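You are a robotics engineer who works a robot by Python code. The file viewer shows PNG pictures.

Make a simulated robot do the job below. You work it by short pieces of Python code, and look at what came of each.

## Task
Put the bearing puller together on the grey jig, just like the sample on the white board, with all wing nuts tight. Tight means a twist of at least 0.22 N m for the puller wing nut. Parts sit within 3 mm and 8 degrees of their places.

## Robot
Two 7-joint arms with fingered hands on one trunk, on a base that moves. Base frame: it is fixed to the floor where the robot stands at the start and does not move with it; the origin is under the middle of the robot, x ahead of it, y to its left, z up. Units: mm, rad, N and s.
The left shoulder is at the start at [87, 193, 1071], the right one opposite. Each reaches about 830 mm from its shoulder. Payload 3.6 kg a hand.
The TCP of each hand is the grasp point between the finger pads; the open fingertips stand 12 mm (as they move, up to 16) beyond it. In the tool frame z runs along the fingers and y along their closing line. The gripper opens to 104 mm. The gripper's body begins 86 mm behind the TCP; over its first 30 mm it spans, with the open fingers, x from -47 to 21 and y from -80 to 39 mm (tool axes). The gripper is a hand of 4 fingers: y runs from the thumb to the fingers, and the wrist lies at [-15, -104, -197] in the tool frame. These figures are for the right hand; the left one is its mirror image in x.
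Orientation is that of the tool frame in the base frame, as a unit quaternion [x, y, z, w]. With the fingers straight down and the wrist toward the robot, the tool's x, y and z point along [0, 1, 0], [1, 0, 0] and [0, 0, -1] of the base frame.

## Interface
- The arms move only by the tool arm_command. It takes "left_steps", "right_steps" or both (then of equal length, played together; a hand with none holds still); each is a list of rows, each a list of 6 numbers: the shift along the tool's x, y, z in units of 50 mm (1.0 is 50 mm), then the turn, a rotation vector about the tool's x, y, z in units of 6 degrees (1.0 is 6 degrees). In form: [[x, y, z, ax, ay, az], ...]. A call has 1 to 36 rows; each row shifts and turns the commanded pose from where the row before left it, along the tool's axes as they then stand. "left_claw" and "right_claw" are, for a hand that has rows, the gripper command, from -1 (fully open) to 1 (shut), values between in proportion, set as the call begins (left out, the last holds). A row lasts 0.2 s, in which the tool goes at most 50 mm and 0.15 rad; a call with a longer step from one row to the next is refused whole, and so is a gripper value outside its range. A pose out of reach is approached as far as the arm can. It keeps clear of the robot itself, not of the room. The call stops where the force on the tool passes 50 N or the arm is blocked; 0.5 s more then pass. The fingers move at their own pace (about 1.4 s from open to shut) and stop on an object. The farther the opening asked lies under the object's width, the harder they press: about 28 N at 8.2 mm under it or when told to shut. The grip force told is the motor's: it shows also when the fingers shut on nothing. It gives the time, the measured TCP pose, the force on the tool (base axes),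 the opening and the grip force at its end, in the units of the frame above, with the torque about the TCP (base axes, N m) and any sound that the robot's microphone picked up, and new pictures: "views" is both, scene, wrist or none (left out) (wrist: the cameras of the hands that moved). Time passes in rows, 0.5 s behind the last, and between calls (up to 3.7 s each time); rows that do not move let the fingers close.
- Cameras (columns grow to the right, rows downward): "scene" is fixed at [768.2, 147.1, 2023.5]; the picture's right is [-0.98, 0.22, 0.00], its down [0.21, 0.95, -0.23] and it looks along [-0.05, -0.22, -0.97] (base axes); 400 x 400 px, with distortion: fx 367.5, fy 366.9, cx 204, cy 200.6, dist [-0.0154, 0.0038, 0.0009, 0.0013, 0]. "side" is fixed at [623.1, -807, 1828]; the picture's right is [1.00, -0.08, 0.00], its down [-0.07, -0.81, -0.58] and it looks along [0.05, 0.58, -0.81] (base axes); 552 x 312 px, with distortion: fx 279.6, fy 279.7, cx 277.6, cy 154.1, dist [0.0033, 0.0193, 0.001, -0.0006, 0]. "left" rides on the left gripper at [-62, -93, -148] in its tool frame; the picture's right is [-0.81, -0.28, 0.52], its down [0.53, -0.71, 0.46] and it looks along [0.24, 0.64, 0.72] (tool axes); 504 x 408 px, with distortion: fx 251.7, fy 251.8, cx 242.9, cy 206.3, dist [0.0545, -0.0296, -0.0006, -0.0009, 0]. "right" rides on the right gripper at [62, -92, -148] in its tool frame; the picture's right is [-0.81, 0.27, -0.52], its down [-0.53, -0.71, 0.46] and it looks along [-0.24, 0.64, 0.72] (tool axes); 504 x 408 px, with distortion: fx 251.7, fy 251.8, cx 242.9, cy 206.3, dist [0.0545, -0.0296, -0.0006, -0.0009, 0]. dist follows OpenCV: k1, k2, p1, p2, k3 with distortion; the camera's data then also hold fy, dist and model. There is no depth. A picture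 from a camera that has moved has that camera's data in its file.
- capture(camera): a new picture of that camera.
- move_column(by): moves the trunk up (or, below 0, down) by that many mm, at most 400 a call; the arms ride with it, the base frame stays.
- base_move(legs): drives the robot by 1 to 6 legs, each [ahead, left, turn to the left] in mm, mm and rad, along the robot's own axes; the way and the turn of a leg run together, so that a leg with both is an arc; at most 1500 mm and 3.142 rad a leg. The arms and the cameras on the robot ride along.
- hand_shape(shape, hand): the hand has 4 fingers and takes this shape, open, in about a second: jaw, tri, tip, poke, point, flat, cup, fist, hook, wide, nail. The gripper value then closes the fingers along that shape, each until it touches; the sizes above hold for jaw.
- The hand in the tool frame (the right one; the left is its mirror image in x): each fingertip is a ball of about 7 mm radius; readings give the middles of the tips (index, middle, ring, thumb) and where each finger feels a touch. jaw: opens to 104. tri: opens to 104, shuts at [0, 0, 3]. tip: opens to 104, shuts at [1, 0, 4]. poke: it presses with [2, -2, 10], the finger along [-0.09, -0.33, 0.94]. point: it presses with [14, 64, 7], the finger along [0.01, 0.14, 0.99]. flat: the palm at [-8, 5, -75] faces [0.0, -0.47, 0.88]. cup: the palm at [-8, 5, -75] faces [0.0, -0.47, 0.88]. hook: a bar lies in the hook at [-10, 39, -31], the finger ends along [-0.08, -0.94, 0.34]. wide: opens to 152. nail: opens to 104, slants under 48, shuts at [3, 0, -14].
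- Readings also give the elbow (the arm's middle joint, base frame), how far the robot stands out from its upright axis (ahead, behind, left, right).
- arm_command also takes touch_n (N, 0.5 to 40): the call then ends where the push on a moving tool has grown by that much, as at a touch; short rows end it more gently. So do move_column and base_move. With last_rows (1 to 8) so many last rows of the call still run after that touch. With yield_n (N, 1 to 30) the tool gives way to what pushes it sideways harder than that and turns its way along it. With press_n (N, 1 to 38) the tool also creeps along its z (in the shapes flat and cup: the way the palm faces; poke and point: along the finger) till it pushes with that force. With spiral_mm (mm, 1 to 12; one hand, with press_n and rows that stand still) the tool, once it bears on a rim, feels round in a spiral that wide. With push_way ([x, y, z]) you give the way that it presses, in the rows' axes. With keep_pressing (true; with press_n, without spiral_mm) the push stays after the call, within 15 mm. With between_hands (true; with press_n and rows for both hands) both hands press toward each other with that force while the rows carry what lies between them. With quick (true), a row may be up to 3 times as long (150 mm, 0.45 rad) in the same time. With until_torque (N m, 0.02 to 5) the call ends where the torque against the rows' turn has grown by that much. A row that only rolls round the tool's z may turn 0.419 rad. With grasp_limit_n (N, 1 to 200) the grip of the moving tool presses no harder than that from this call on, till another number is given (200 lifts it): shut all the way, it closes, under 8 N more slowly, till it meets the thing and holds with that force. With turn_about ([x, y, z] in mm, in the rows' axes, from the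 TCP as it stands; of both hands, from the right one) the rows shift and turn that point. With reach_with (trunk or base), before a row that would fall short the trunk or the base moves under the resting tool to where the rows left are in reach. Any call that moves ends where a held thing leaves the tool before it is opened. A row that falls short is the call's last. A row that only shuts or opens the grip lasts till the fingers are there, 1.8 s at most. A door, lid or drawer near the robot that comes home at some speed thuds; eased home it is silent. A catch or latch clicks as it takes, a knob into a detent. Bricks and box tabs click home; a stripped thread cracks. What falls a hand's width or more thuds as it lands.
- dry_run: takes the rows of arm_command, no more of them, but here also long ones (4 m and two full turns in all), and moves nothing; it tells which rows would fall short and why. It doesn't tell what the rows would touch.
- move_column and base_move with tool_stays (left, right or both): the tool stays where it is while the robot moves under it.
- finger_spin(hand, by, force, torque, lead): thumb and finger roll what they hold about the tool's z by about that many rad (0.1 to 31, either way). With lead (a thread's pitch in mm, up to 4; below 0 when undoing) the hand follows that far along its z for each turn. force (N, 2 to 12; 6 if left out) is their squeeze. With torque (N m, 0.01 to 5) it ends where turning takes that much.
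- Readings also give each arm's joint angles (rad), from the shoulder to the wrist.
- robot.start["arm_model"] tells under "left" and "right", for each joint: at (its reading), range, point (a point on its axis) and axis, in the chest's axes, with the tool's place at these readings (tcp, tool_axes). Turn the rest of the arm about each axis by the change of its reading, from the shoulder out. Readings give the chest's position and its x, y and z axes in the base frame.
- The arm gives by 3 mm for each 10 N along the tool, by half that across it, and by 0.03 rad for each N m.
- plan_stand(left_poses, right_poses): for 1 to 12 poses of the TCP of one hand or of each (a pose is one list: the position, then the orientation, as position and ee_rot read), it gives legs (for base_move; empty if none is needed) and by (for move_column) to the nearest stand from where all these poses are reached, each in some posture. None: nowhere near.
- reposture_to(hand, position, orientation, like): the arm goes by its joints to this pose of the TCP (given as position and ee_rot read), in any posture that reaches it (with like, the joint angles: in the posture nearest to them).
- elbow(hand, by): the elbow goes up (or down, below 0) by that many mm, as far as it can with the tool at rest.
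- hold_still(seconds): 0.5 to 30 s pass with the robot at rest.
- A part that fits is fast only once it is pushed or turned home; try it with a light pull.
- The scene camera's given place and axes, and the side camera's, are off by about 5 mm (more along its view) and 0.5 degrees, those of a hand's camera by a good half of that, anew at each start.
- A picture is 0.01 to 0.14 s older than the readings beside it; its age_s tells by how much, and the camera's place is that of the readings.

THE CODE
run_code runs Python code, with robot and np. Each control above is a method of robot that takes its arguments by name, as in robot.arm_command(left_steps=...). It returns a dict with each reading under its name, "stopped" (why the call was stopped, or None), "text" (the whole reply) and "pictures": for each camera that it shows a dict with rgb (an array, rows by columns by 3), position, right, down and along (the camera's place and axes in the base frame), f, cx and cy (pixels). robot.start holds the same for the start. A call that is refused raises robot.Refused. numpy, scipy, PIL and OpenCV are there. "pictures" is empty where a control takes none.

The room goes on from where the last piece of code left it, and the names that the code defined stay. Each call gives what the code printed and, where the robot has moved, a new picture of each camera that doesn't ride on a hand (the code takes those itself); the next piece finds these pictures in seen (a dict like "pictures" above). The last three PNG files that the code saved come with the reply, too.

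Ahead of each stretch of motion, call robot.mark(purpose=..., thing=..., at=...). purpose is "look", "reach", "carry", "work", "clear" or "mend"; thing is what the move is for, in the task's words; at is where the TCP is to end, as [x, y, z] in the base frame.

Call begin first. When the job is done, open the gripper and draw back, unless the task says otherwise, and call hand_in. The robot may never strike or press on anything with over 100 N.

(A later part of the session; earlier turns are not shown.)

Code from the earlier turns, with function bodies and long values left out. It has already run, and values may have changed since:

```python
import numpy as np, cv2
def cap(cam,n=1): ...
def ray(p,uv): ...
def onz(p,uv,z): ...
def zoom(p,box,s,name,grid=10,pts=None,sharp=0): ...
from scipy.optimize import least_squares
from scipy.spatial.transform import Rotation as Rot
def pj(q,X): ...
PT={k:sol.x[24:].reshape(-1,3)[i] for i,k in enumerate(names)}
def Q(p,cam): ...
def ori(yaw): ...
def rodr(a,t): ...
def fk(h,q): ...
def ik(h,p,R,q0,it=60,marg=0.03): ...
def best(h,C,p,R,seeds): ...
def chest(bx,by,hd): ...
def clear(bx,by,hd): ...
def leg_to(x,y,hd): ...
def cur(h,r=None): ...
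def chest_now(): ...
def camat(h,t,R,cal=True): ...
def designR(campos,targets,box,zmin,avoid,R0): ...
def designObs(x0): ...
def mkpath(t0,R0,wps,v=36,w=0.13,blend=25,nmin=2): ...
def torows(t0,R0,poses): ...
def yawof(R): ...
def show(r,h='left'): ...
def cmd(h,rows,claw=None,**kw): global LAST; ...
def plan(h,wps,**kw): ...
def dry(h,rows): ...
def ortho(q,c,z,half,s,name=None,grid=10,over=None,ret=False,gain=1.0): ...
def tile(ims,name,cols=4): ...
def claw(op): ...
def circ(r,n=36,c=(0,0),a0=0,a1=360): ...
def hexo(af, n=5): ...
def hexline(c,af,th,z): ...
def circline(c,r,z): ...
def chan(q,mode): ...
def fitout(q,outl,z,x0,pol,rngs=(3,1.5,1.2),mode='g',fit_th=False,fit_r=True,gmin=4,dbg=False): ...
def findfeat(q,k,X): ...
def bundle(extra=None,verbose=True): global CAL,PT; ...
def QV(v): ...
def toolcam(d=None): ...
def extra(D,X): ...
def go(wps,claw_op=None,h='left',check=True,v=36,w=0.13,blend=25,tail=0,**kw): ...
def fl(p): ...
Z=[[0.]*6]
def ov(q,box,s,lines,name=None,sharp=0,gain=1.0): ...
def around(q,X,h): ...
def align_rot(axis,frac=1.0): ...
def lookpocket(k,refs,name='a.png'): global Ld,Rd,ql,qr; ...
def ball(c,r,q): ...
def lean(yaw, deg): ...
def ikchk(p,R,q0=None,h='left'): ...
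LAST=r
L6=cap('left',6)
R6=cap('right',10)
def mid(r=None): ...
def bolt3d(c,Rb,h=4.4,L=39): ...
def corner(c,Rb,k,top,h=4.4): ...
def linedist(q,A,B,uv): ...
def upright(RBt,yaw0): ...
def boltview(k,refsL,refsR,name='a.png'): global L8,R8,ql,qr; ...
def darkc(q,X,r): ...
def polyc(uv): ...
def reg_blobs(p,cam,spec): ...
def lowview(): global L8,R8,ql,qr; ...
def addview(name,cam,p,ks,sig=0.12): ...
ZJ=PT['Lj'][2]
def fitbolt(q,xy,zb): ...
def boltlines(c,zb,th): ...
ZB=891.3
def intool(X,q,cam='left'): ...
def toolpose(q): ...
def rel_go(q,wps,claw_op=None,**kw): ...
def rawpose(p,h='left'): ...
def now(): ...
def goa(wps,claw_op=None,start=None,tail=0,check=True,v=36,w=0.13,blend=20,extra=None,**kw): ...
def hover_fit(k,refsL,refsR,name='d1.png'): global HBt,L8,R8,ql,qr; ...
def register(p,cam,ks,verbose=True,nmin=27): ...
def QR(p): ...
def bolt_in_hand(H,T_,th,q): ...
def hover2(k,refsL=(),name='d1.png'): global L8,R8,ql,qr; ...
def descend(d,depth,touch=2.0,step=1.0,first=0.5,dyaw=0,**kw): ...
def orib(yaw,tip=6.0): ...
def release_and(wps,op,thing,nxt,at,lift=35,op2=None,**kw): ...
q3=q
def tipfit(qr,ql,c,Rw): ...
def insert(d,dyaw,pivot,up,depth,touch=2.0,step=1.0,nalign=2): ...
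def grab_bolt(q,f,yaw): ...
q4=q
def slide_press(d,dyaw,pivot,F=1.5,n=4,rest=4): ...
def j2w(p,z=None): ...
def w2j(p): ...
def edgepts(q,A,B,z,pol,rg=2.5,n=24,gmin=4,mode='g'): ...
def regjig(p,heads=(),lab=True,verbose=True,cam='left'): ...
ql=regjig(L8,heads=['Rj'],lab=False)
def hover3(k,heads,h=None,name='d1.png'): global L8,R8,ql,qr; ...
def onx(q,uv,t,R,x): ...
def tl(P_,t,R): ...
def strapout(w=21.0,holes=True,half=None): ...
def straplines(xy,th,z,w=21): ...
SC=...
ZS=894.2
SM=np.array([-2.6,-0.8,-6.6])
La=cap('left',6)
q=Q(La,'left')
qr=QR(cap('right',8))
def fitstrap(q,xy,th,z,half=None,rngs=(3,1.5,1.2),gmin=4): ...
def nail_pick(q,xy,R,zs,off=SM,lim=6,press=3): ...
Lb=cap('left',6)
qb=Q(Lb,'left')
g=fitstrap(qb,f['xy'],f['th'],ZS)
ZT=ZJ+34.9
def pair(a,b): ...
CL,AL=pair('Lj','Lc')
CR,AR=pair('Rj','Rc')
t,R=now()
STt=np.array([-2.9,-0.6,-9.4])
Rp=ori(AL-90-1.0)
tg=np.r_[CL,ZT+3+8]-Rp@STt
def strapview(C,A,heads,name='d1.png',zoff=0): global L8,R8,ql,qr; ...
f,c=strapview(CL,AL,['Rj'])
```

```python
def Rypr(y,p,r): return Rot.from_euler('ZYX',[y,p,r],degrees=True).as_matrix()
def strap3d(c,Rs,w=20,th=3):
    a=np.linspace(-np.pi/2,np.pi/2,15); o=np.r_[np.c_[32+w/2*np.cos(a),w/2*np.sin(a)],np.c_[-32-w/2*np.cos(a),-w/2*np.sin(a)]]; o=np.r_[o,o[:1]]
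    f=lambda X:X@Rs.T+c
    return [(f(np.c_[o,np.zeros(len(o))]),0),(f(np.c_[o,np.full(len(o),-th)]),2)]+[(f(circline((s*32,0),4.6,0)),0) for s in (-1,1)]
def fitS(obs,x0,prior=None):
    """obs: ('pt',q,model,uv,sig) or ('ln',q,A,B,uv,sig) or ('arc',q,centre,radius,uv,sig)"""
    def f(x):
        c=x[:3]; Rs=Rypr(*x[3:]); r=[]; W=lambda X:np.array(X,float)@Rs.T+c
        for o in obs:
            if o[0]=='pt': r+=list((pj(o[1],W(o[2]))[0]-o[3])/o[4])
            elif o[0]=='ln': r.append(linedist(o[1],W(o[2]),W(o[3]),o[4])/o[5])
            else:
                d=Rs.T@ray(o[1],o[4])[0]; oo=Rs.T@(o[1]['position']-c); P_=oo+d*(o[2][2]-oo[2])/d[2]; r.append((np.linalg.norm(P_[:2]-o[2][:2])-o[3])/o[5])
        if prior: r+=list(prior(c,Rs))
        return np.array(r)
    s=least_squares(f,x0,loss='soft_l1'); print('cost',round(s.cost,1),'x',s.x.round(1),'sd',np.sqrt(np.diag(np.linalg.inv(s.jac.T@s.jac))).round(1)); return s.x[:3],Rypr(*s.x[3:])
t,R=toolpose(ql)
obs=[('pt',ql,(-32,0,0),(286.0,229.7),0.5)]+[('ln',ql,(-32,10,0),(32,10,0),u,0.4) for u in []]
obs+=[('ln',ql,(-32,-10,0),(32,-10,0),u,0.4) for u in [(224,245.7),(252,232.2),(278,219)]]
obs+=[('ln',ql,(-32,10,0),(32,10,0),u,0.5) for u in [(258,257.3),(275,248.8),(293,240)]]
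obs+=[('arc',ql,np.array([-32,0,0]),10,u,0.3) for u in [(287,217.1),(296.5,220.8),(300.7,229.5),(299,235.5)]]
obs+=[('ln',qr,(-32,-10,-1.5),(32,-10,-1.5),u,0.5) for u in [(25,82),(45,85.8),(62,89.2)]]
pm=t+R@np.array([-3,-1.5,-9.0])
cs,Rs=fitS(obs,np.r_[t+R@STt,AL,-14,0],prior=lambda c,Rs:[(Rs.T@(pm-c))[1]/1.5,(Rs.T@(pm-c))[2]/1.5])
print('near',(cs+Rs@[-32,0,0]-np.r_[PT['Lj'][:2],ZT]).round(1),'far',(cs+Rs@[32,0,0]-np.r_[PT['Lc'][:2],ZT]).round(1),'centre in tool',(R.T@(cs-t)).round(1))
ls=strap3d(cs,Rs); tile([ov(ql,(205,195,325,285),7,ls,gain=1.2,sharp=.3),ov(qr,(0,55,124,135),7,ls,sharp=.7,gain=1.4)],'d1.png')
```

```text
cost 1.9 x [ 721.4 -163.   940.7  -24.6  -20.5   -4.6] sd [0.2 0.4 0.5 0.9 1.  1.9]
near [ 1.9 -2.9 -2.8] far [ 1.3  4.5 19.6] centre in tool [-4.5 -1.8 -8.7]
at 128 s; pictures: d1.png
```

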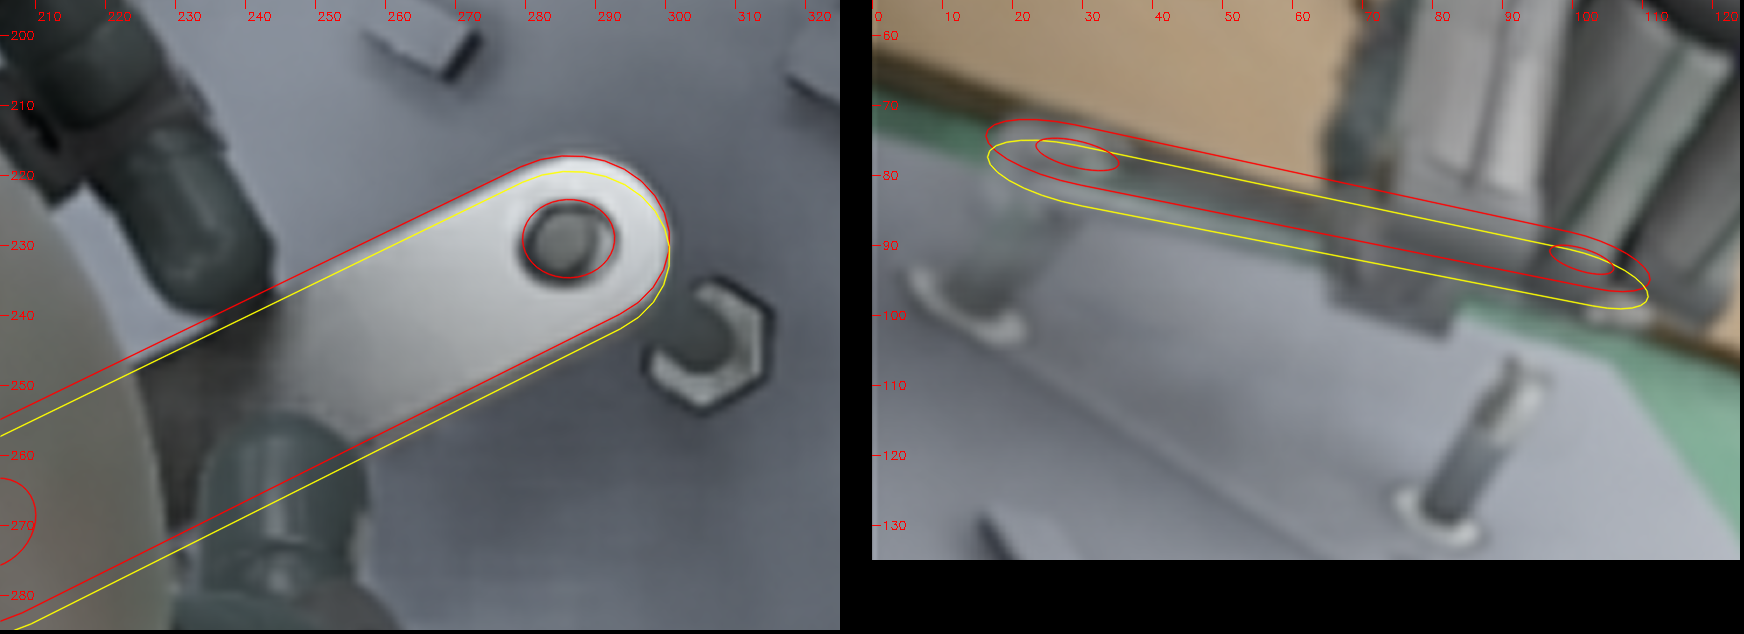

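```python
tile([ov(qr,(0,62,70,108),12,[],sharp=.9,gain=1.5),ov(qr,(60,80,130,126),12,[],sharp=.9,gain=1.7)],'d2.png',cols=1)
obs2=obs[:-3]+[('ln',qr,(-32,-10,-3),(32,-10,-3),u,0.6) for u in [(27,84.2),(45,88.2),(62,92.2),(88,98.3),(103,101.8)]]
cs,Rs=fitS(obs2,np.r_[cs,-27,-18,0],prior=lambda c,Rs:[(Rs.T@(pm-c))[1]/1.5,(Rs.T@(pm-c))[2]/1.5])
print('near',(cs+Rs@[-32,0,0]-np.r_[PT['Lj'][:2],ZT]).round(1),'far',(cs+Rs@[32,0,0]-np.r_[PT['Lc'][:2],ZT]).round(1),'centre in tool',(R.T@(cs-t)).round(1))
ls=strap3d(cs,Rs); tile([ov(ql,(205,195,325,285),7,ls,gain=1.2,sharp=.3),ov(qr,(0,55,124,135),7,ls,sharp=.7,gain=1.4)],'d1.png')
```

```text
cost 2.3 x [ 721.4 -164.1  939.3  -26.3  -18.3   -4.2] sd [0.2 0.2 0.4 0.6 0.6 1.8]
near [ 2.  -3.1 -3.1] far [ 1.2  2.4 17. ] centre in tool [-3.9 -0.8 -7.2]
at 128 s; pictures: d2.png, d1.png
```

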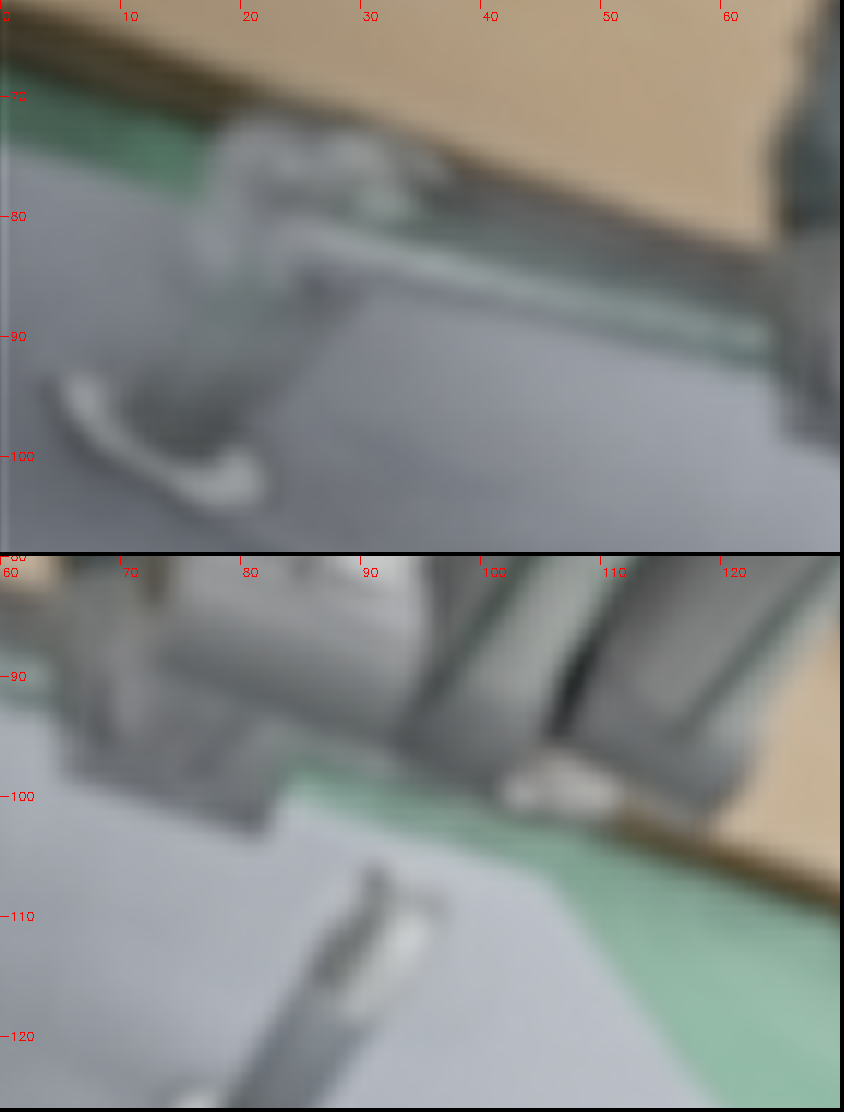

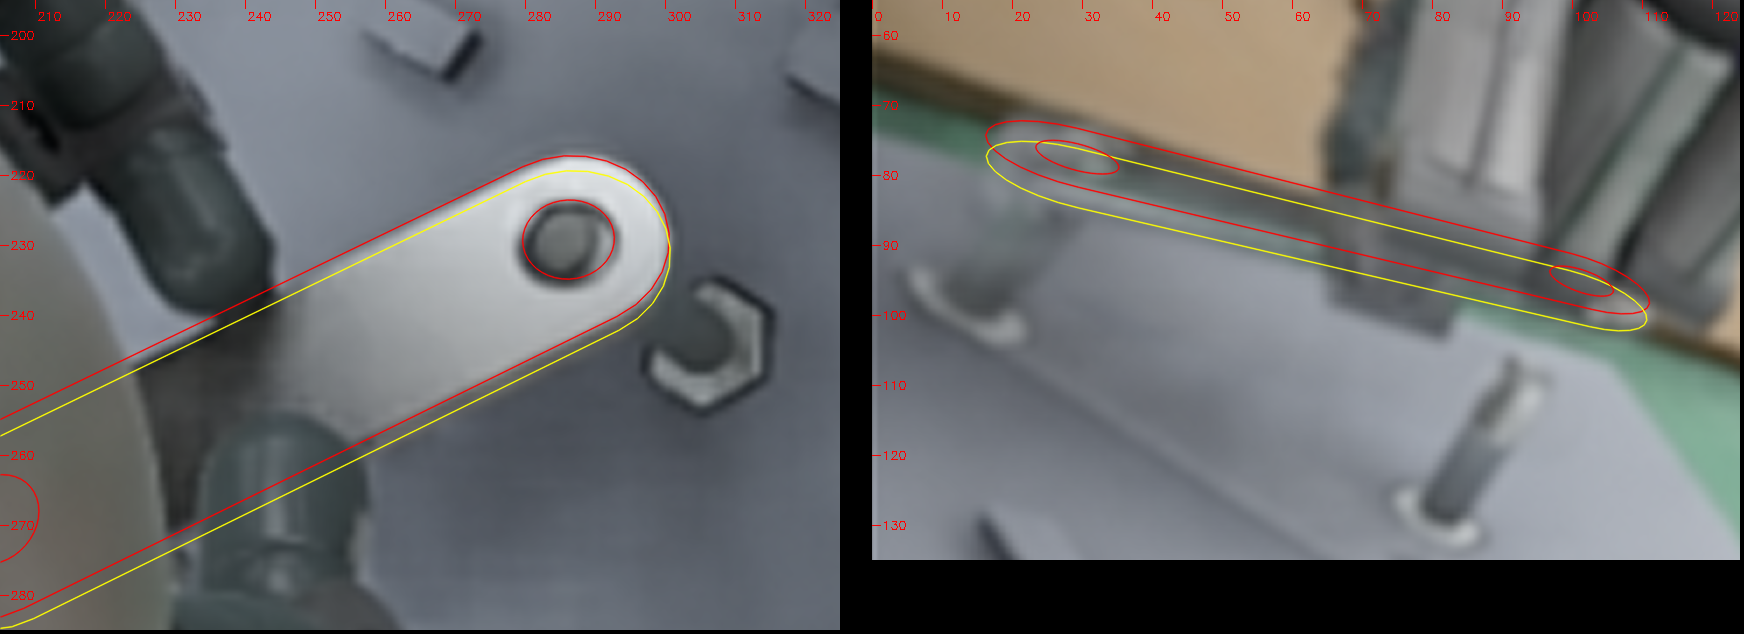

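```python
CSt=R.T@(cs-t); RSt=R.T@Rs
def strap_goal(near,yaw,pitch,roll=0):
    Rw=Rypr(yaw,pitch,roll); Rt=Rw@RSt.T; c=np.array(near)+Rw@[32,0,0]; return c-Rt@CSt,Rt
near0=cs+Rs@[-32,0,0]; near1=np.r_[PT['Lj'][:2],ZT-3]
poses=[strap_goal(near0+(near1-near0)*s,-26.3+(AL+26.3)*s,-18.3+9.8*s,-4.2+3*s) for s in (0.1,0.25,0.45,0.65,0.82,0.94,1.0)]
r=cmd('left',torows(t,R,poses)+Z,touch_n=4); print(r['left_fingertips'])
def strapview2(C,A,heads,name='d1.png'):
    global L8,R8,ql,qr
    L8=cap('left',8); R8=cap('right',10); ql=regjig(L8,heads); qr=QR(R8); t,R=toolpose(ql); c=t+R@CSt; Rw=R@RSt
    Rz=rodr([0,0,1],np.radians(A))[:2,:2]
    tips=[(circline(C+Rz@[s*32,0],2.9,ZT),1) for s in (-1,1)]; ls=strap3d(c,Rw)+tips
    u=pj(qr,np.r_[C,ZT-5])[0]; bx=(int(max(u[0]-62,0)),int(u[1]-44),int(max(u[0]-62,0))+124,int(u[1]+44))
    tile([ov(ql,(205,195,325,285),7,ls,gain=1.2,sharp=.3),ov(qr,bx,7,ls,sharp=.7,gain=1.3),ov(ql,(205,195,325,285),7,[],gain=1.2,sharp=.3),ov(qr,bx,7,[],sharp=.7,gain=1.3)],name,cols=2)
    print('model near',(c+Rw@[-32,0,0]-np.r_[C+Rz@[-32,0],ZT]).round(1),'far',(c+Rw@[32,0,0]-np.r_[C+Rz@[32,0],ZT]).round(1))
strapview2(CL,AL,['Rj'])
```

```text
left t 128.9 [ 723.  -166.6  930.3] yaw -121.8 tilt [-0.03 -0.11] F [-0.7, 0.4, 0.3] T [0.0, 0.0, 0.05] open 0.3 grip 8.3 | left joints allow a turn about the tool's z of: [2.618, -3.142] / stopped in row 1 (left hand): the held thing left the tool; the commanded pose is now the measured one
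[[-3.9, 4.1, -13.5], [8.9, -3.9, -47.9], [24.9, -6.6, -55.7], [-2.0, -7.8, -15.3]]
reg ['far32', 'left37', 'near40', 'right21', 'l140', 'l28', 'l340', 'l48'] [ 0.44  1.2  -0.54] [-0.15  0.02  0.09] rms 0.33
model near [ 2.  -3.  -2.9] far [ 1.3  2.5 17.2]
at 129 s; pictures: scene, side, d1.png
```

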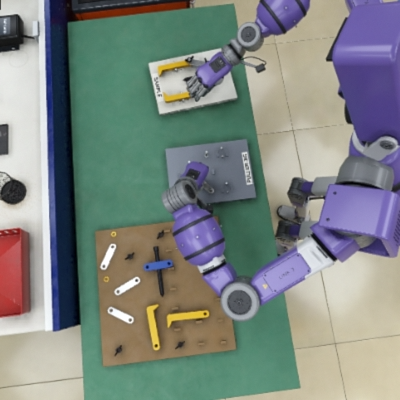

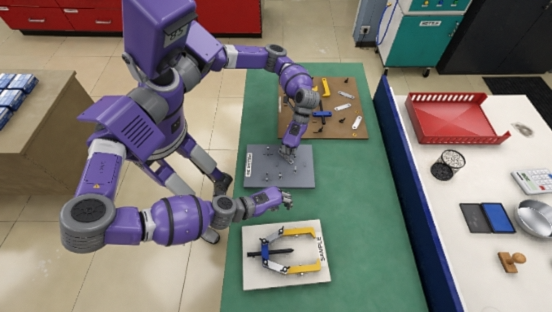

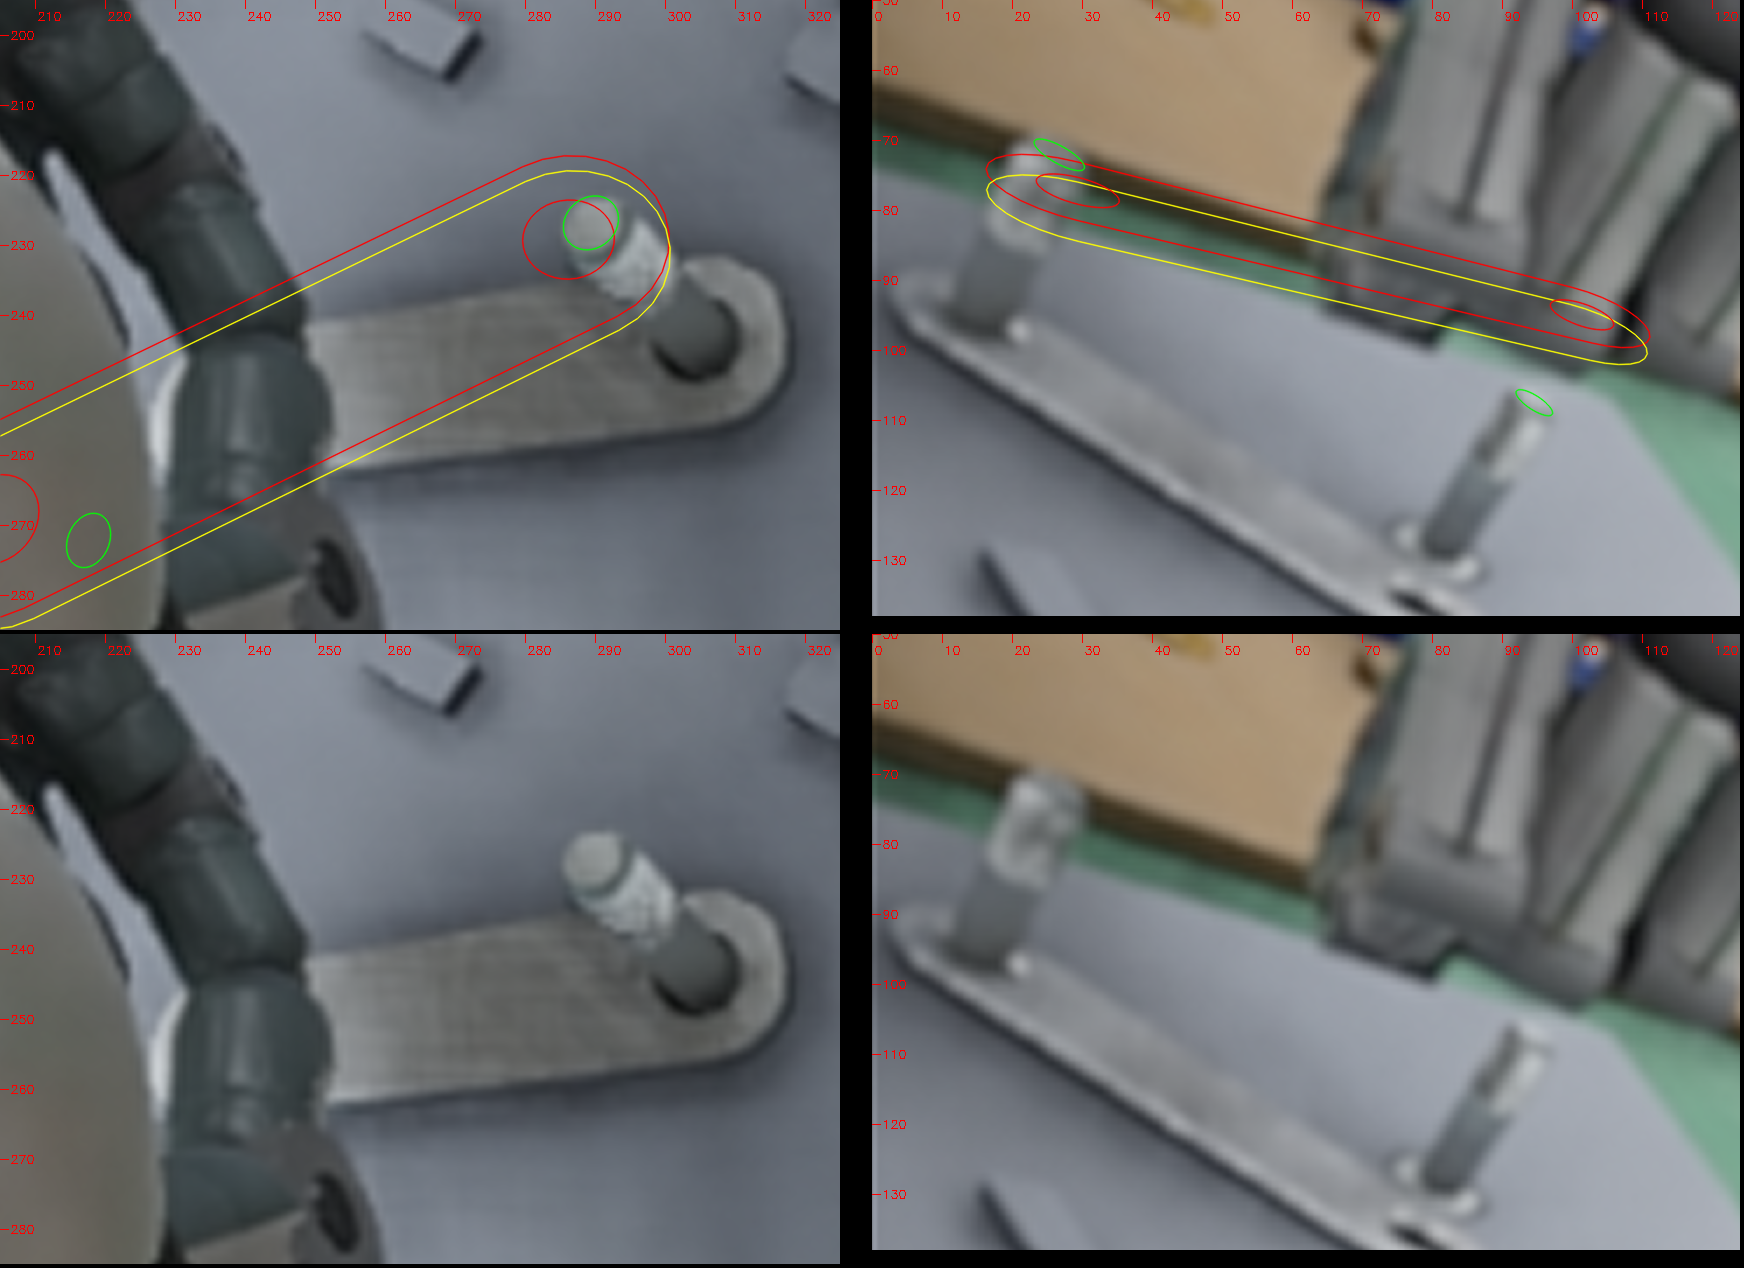

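```python
ZS1=ZJ+3
f=fitstrap(ql,PT['Lj'][:2]+32*np.array([np.cos(np.radians(-45)),np.sin(np.radians(-45))]),-45,ZS1,rngs=(3,2,1.2,1),gmin=2); print(f)
P_=onz(qr,[(77.5,136.2)],ZS1)[0]; print('far hole by right cam',P_.round(1),np.degrees(np.arctan2(*(P_[:2]-PT['Lj'][:2])[::-1])),np.linalg.norm(P_[:2]-PT['Lj'][:2]))
e=onz(ql,[(250,240.8),(283,235.6),(252,261),(305,255)],ZS1); print(np.degrees(np.arctan2(*(e[0]-e[1])[1::-1])),np.degrees(np.arctan2(*(e[2]-e[3])[1::-1])))
A1=-45.3; c1=PT['Lj'][:2]+32*np.array([np.cos(np.radians(A1)),np.sin(np.radians(A1))])
ls=straplines(c1,A1,ZS1,20); tile([ov(ql,(215,205,330,285),7,ls,gain=1.2,sharp=.3),ov(qr,(0,65,124,155),7,ls,sharp=.7,gain=1.4)],'d2.png')
R=ori(A1-90); print('Lc from pinch, tool axes',(R.T@np.r_[PT['Lc'][:2]-c1,0]).round(1))
```

```text
{'xy': array([ 715.21958355, -170.50513899]), 'th': np.float64(-46.560640970650795), 'dr': np.float64(0.0), 'rms': 0.3170516962110077, 'n': 47}
far hole by right cam [ 730.8 -197.4  900.4] -52.2637240834843 63.034348594269176
-55.43508548079799 -55.361875216466686
Lc from pinch, tool axes [ 29.9 -16.4   0. ]
at 129 s; pictures: d2.png
```

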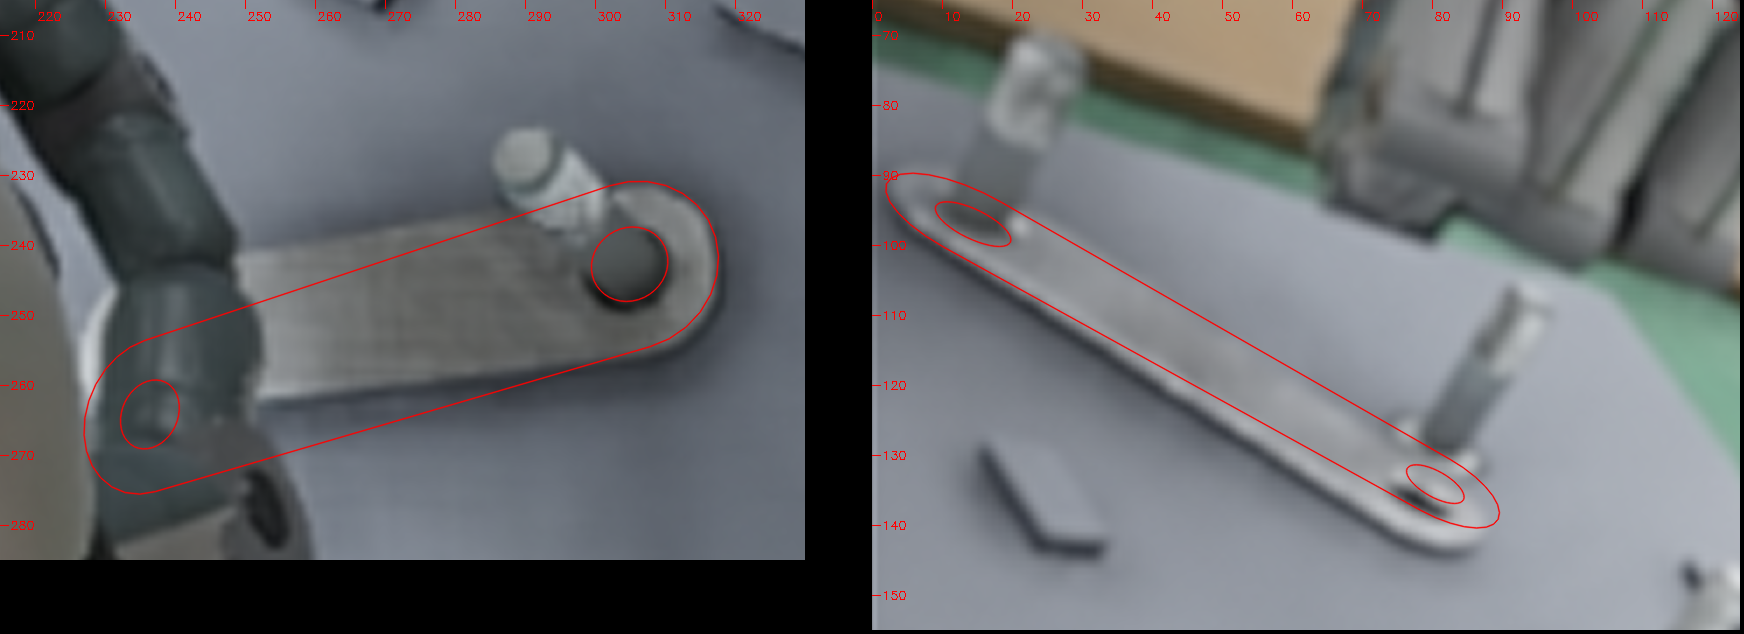

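```python
f=fitstrap(ql,PT['Lj'][:2]+32*np.array([np.cos(np.radians(-55)),np.sin(np.radians(-55))]),-55.2,ZS1,rngs=(2,1.2,1),gmin=2); print(f)
SM=np.array([-2.6,-1.0,-7.0]); R=orib(f['th']-90,3.2); tg=np.r_[f['xy'],ZJ]-R@SM
robot.mark(purpose='mend',thing='first lower strap',at=fl(tg))
goa([(tg+[0,0,34],R),(tg+[0,0,11],R)],28,start=toolpose(ql),v=12,w=0.1,blend=8,tail=1)
La=cap('left',6); q=regjig(La,['Rj']); f=fitstrap(q,f['xy'],f['th'],ZS1,rngs=(2,1.2,1),gmin=2); print(f,LAST['left_fingertips'],intool([*f['xy'],ZJ],q).round(1))
qr=QR(cap('right',8)); ls=straplines(f['xy'],f['th'],ZS1,20); tile([ov(q,(200,190,330,290),6.5,ls,gain=1.2,sharp=.3),ov(qr,(0,60,124,160),6.5,ls,sharp=.7,gain=1.4)],'d1.png')
```

```text
{'xy': array([ 711.5874956 , -173.69641848]), 'th': np.float64(-54.915696484497964), 'dr': np.float64(0.0), 'rms': 0.2642458578075385, 'n': 70}
left t 130.9 [ 710.3 -178.6  901.4] yaw -144.7 tilt [-2.69 -1.96] F [-0.4, 0.5, 0.6] T [0.01, 0.01, 0.01] open 27.1 grip 0.0 | left joints allow a turn about the tool's z of: [2.094, -3.665]
reg ['far19', 'left34', 'near39', 'right7', 'l140', 'l28', 'l339', 'l47'] [0.55 1.   0.16] [-0.09  0.04  0.02] rms 0.51
{'xy': array([ 711.24601435, -173.39549763]), 'th': np.float64(-54.679849309181634), 'dr': np.float64(0.0), 'rms': 0.14358906861395673, 'n': 63} [[-2.8, 21.0, -13.3], [9.4, -4.2, -47.5], [24.9, -6.6, -55.7], [-2.1, -21.9, -15.3]] [-3.9 -2.1  3.8]
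at 131 s; pictures: scene, side, d1.png
```

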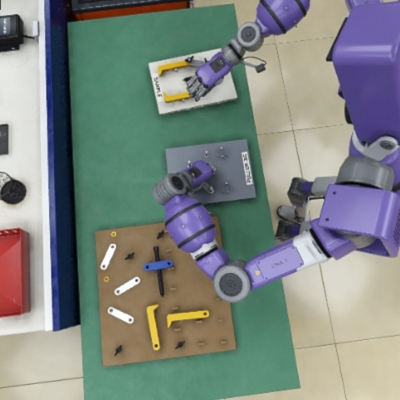

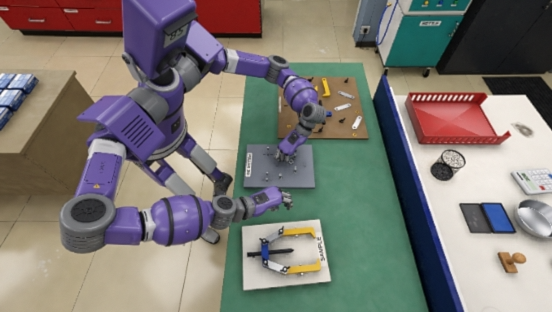

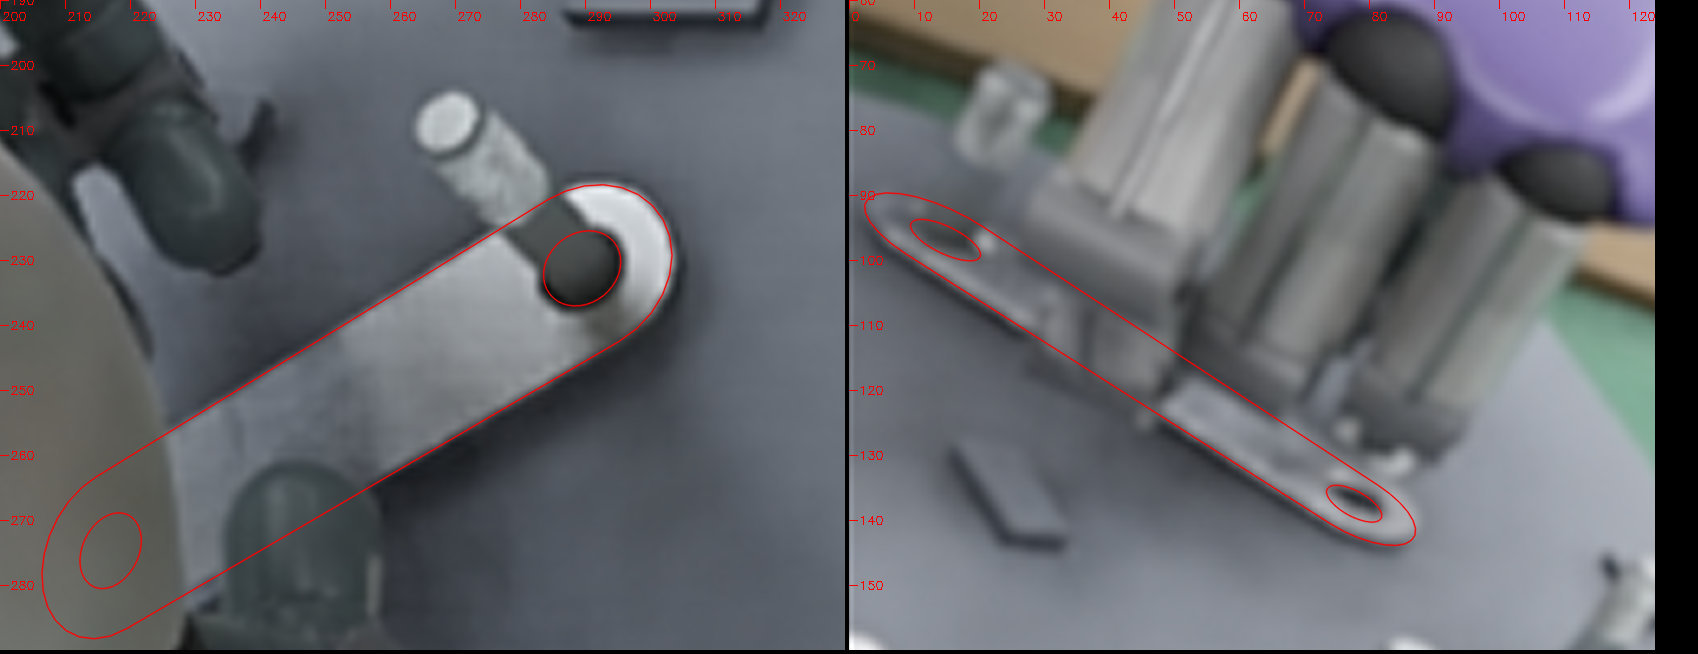

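```python
def nail_pick(q,xy,R,zs,off=None,lim=5,press=3):
    off=SM if off is None else off
    t0,R0=toolpose(q); p1=np.r_[xy,zs+3]-R@off
    goa([(p1,R)],start=(t0,R0),v=7)
    dn=[float(x) for x in R.T@[0,0,-1.]]
    r=cmd('left',Z*8,press_n=press,push_way=dn); t,R1=now(); print(r.get('left_mean force'),r['left_fingertips'],'tips over surface',((t+np.array(r['left_fingertips'])@R1.T)[[0,3],2]-zs).round(1))
    r=cmd('left',Z*3,claw=1,grasp_limit_n=lim,press_n=press,push_way=dn); print(r.get('left_mean force'),r['left_fingertips']); return r
r=nail_pick(q,f['xy'],orib(f['th']-90,3.2),ZJ)
Lb=cap('left',6); qb=regjig(Lb,['Rj']); g=fitstrap(qb,f['xy'],f['th'],ZS1,gmin=2); print(g,intool([*g['xy'],ZS1],qb))
t,R=now(); r=cmd('left',torows(t,R,[(t+[0,0,k],R) for k in (4,10)])); print(r['left_fingertips'])
Lc2=cap('left',6); qc=regjig(Lc2,['Rj']); qr=QR(cap('right',8)); tb,Rb_=toolpose(qb); CSt=Rb_.T@(np.r_[g['xy'],ZS1]-tb); RSt=Rb_.T@Rypr(g['th'],0,0); t,R=toolpose(qc); ls=strap3d(t+R@CSt,R@RSt)
tile([ov(qb,(200,190,320,290),7,strap3d(np.r_[g['xy'],ZS1],Rypr(g['th'],0,0))[:1],gain=1.2,sharp=.3),ov(qc,(200,190,320,290),7,ls,gain=1.2,sharp=.3),ov(qr,(0,60,120,160),7,ls,sharp=.7,gain=1.4)],'d1.png',cols=2)
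```

```text
left t 131.7 [ 711.1 -175.8  894.3] yaw -145.2 tilt [-2.65 -1.85] F [-0.5, -0.2, -0.3] T [0.03, 0.02, 0.01] open 27.1 grip 0.0 | left joints allow a turn about the tool's z of: [2.094, -2.618]
left t 133.6 [ 711.  -175.5  890. ] yaw -145.2 tilt [-2.39 -1.85] F [0.0, -0.9, 4.5] T [0.0, -0.11, 0.0] open 27.5 grip 0.1 | left joints allow a turn about the tool's z of: [2.094, -2.618]
[0.23, -0.02, 2.32] [[-2.8, 21.0, -13.3], [9.4, -4.2, -47.5], [24.9, -6.6, -55.7], [-2.1, -21.9, -15.3]] tips over surface [9.4 9.2]
left t 135.3 [ 711.3 -176.4  892.6] yaw -145.0 tilt [-2.64 -1.85] F [0.5, 1.0, 4.3] T [0.01, -0.03, 0.0] open 15.2 grip 4.7 | left joints allow a turn about the tool's z of: [2.094, -2.618]
[0.61, 0.35, 3.1] [[-2.6, 14.1, -13.1], [9.2, -4.0, -53.8], [25.0, -7.5, -61.5], [-2.6, -17.1, -14.7]]
reg ['far19', 'left35', 'near39', 'right5', 'l140', 'l28', 'l340', 'l47'] [ 0.66  0.47 -0.53] [-0.03 -0.01 -0.01] rms 0.53
{'xy': array([ 711.47684309, -173.31107636]), 'th': np.float64(-53.815097161675475), 'dr': np.float64(0.0), 'rms': 0.15514469795091673, 'n': 53} [-2.06796578  0.90178752 -8.34087076]
left t 136.0 [ 711.6 -176.2  898.9] yaw -145.0 tilt [-2.64 -1.85] F [0.5, -0.2, 0.9] T [-0.01, 0.02, 0.0] open 14.5 grip 4.5 | left joints allow a turn about the tool's z of: [2.094, -3.665]
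[[-2.6, 14.1, -13.1], [8.9, -3.1, -57.0], [24.7, -5.8, -63.7], [-2.6, -17.1, -14.7]]
reg ['far19', 'left35', 'near40', 'right5', 'l140', 'l28', 'l340', 'l48'] [-0.08  0.09 -1.41] [-0.07 -0.06  0.04] rms 0.56
at 136 s; pictures: scene, side, d1.png
```

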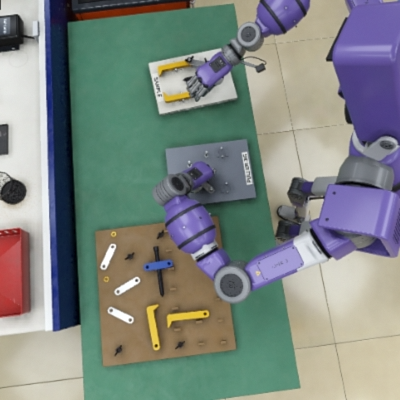

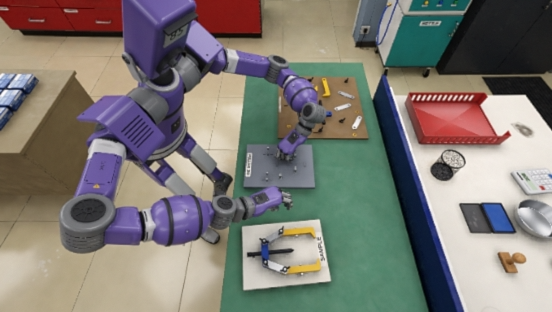

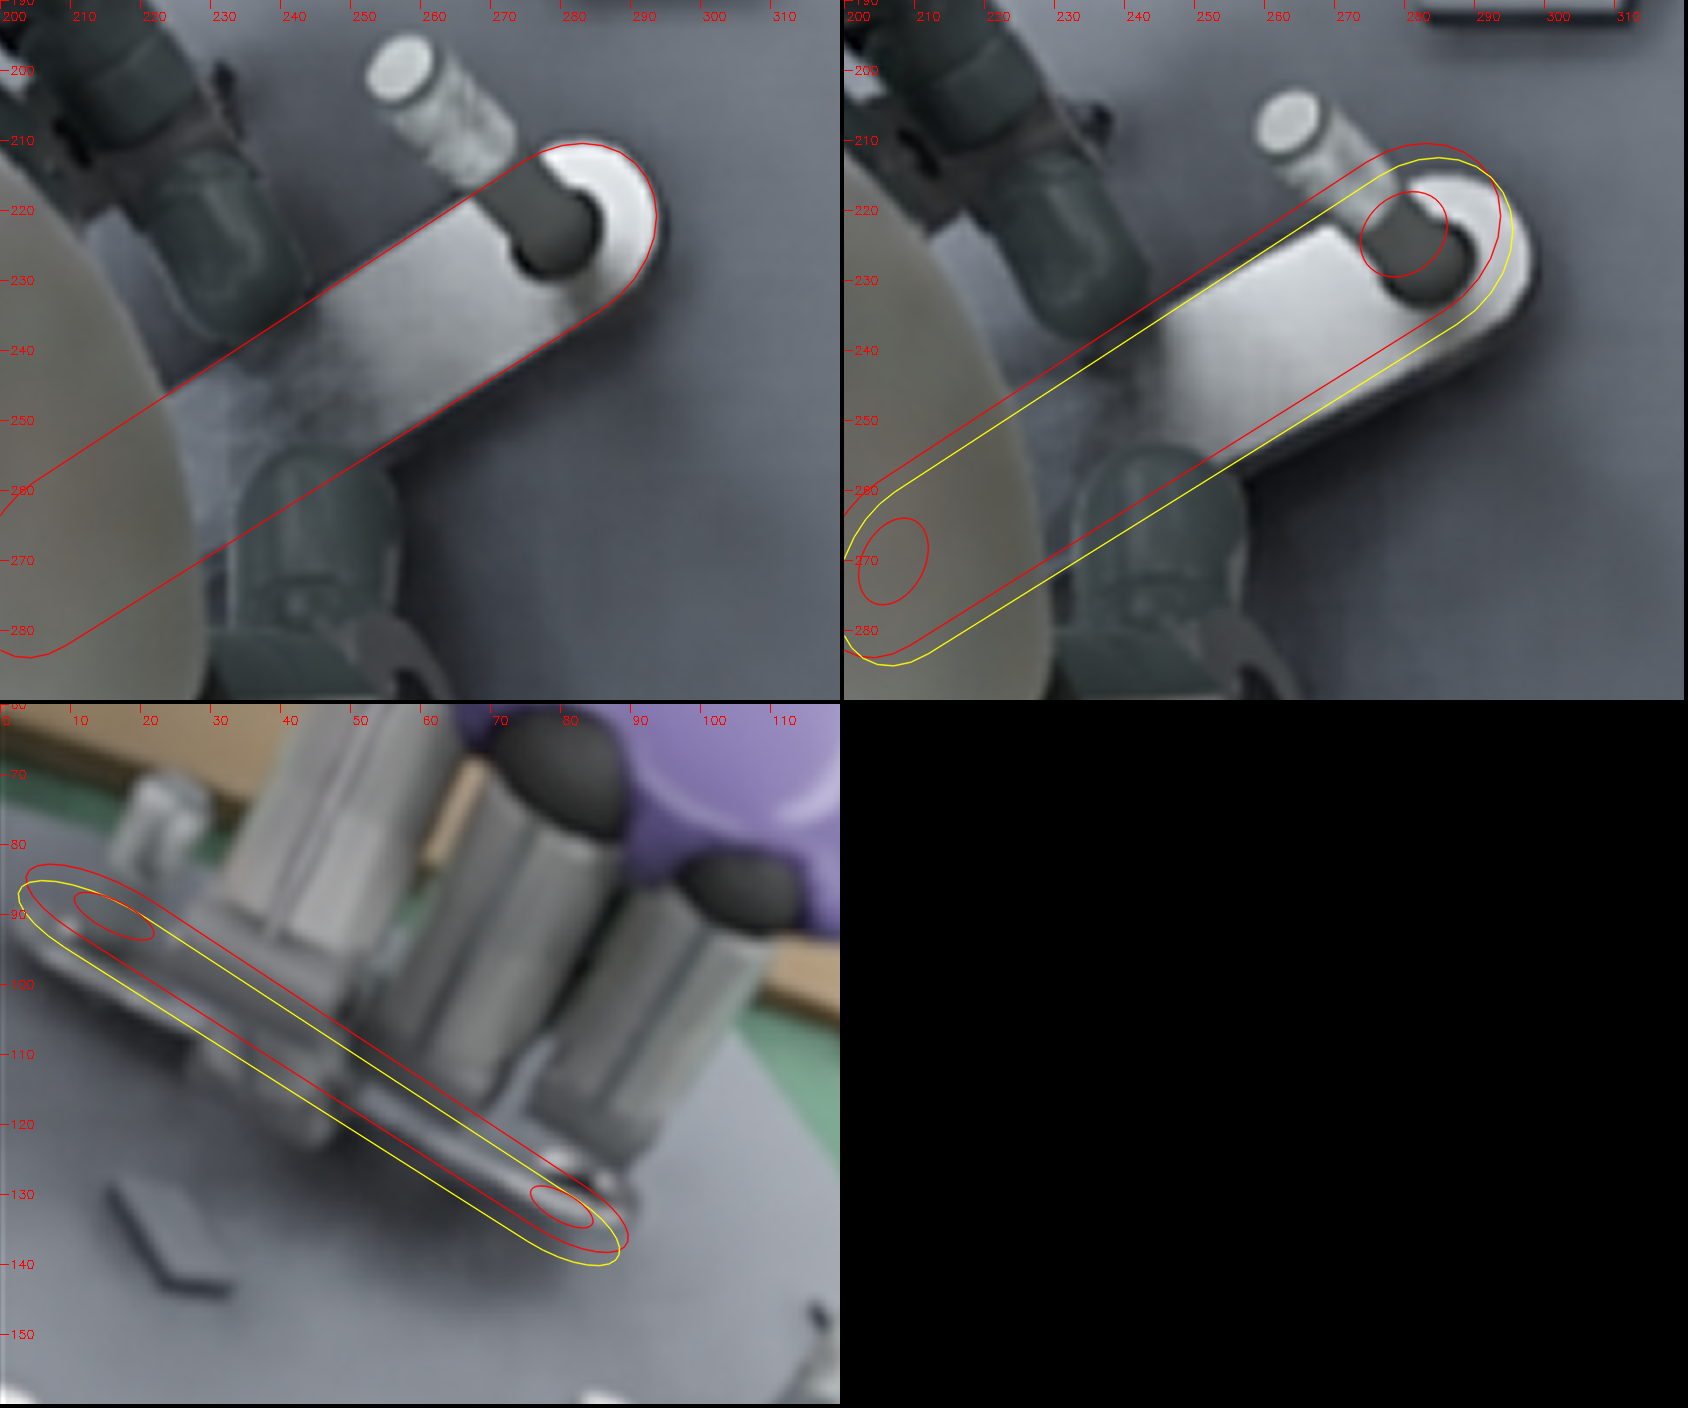

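```python
t,R=toolpose(qc); pm=t+R@np.array([-2.6,0.5,-8.5])
obs=[('ln',qc,(-32,-10,0),(32,-10,0),u,0.5) for u in [(226,246.5),(248,234.2),(268,222.8)]]
obs+=[('ln',qc,(-32,10,0),(32,10,0),u,0.5) for u in [(255,256),(272,247.2),(290,237.7)]]
obs+=[('arc',qc,np.array([-32,0,0]),10,u,0.3) for u in [(286,214.8),(294,218),(298.2,226),(296,233.5)]]
obs+=[('ln',qr,(-32,-10,-1.5),(32,-10,-1.5),u,0.5) for u in [(8,96),(24,105),(56,119.5),(76,130.3)]]+[('pt',qr,(32,0,0),(81.5,127.5),0.8)]
cs,Rs=fitS(obs,np.r_[t+R@CSt,-54,-7,0],prior=lambda c,Rs:[(Rs.T@(pm-c))[1]/2,(Rs.T@(pm-c))[2]/2])
print('near',(cs+Rs@[-32,0,0]-PT['Lj']).round(1),'far z',(cs+Rs@[32,0,0])[2]-ZJ,'centre in tool',(R.T@(cs-t)).round(1))
tq=dict(toolcam()); tq['f32']=L6['f32']; a=ov(tq,(215,205,265,275),11,[],gain=1.6,sharp=.5)
tq['f32']=Lc2['f32']; b=ov(tq,(215,205,265,275),11,[],gain=1.9,sharp=.5)
tile([a,b,ov(QR(R6),(95,105,165,160),11,[],gain=1.5,sharp=1.0)],'d2.png',cols=3)
ls=strap3d(cs,Rs); tile([ov(qc,(205,195,325,285),7,ls,gain=1.2,sharp=.3),ov(qr,(0,70,124,150),7,ls,sharp=.7,gain=1.4)],'d1.png')
```

```text
cost 5.2 x [ 711.3 -171.2  909.   -52.5   -8.2    1.8] sd [0.3 0.3 0.4 0.7 0.6 1.7]
near [-0.2  1.5  7. ] far z 16.142884502947823 centre in tool [-3.  -1.1 -8.8]
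at 136 s; pictures: d1.png
```

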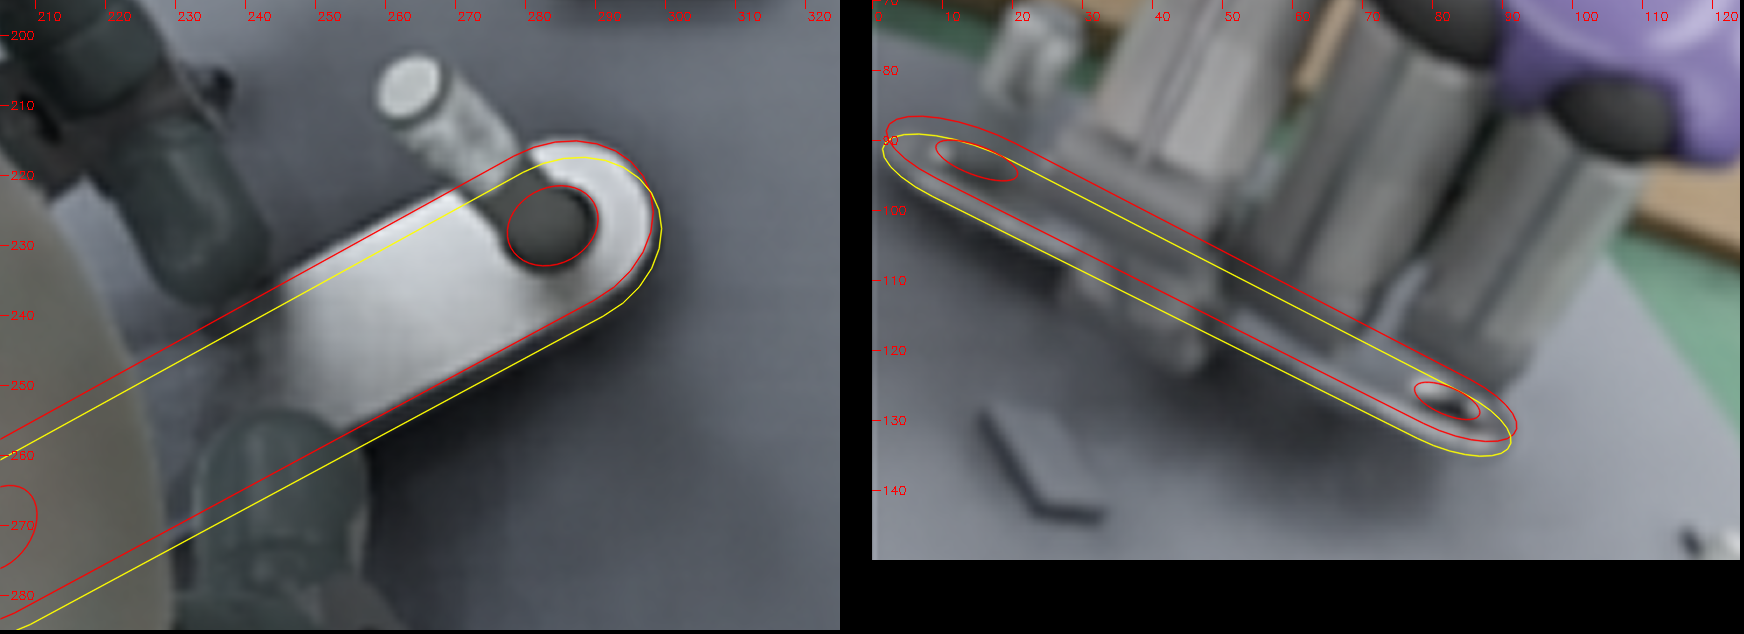

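```python
tile([a,b,ov(QR(R6),(95,105,165,160),10,[],gain=1.5,sharp=1.0)],'nails.png',cols=3)
```

```text
at 136 s; pictures: none, as the robot has not moved
```

```python
tile([a,b,ov(QR(R6),(95,105,165,160),8.5,[],gain=1.5,sharp=1.0)],'nails.png',cols=3)
```

```text
at 136 s; pictures: nails.png
```

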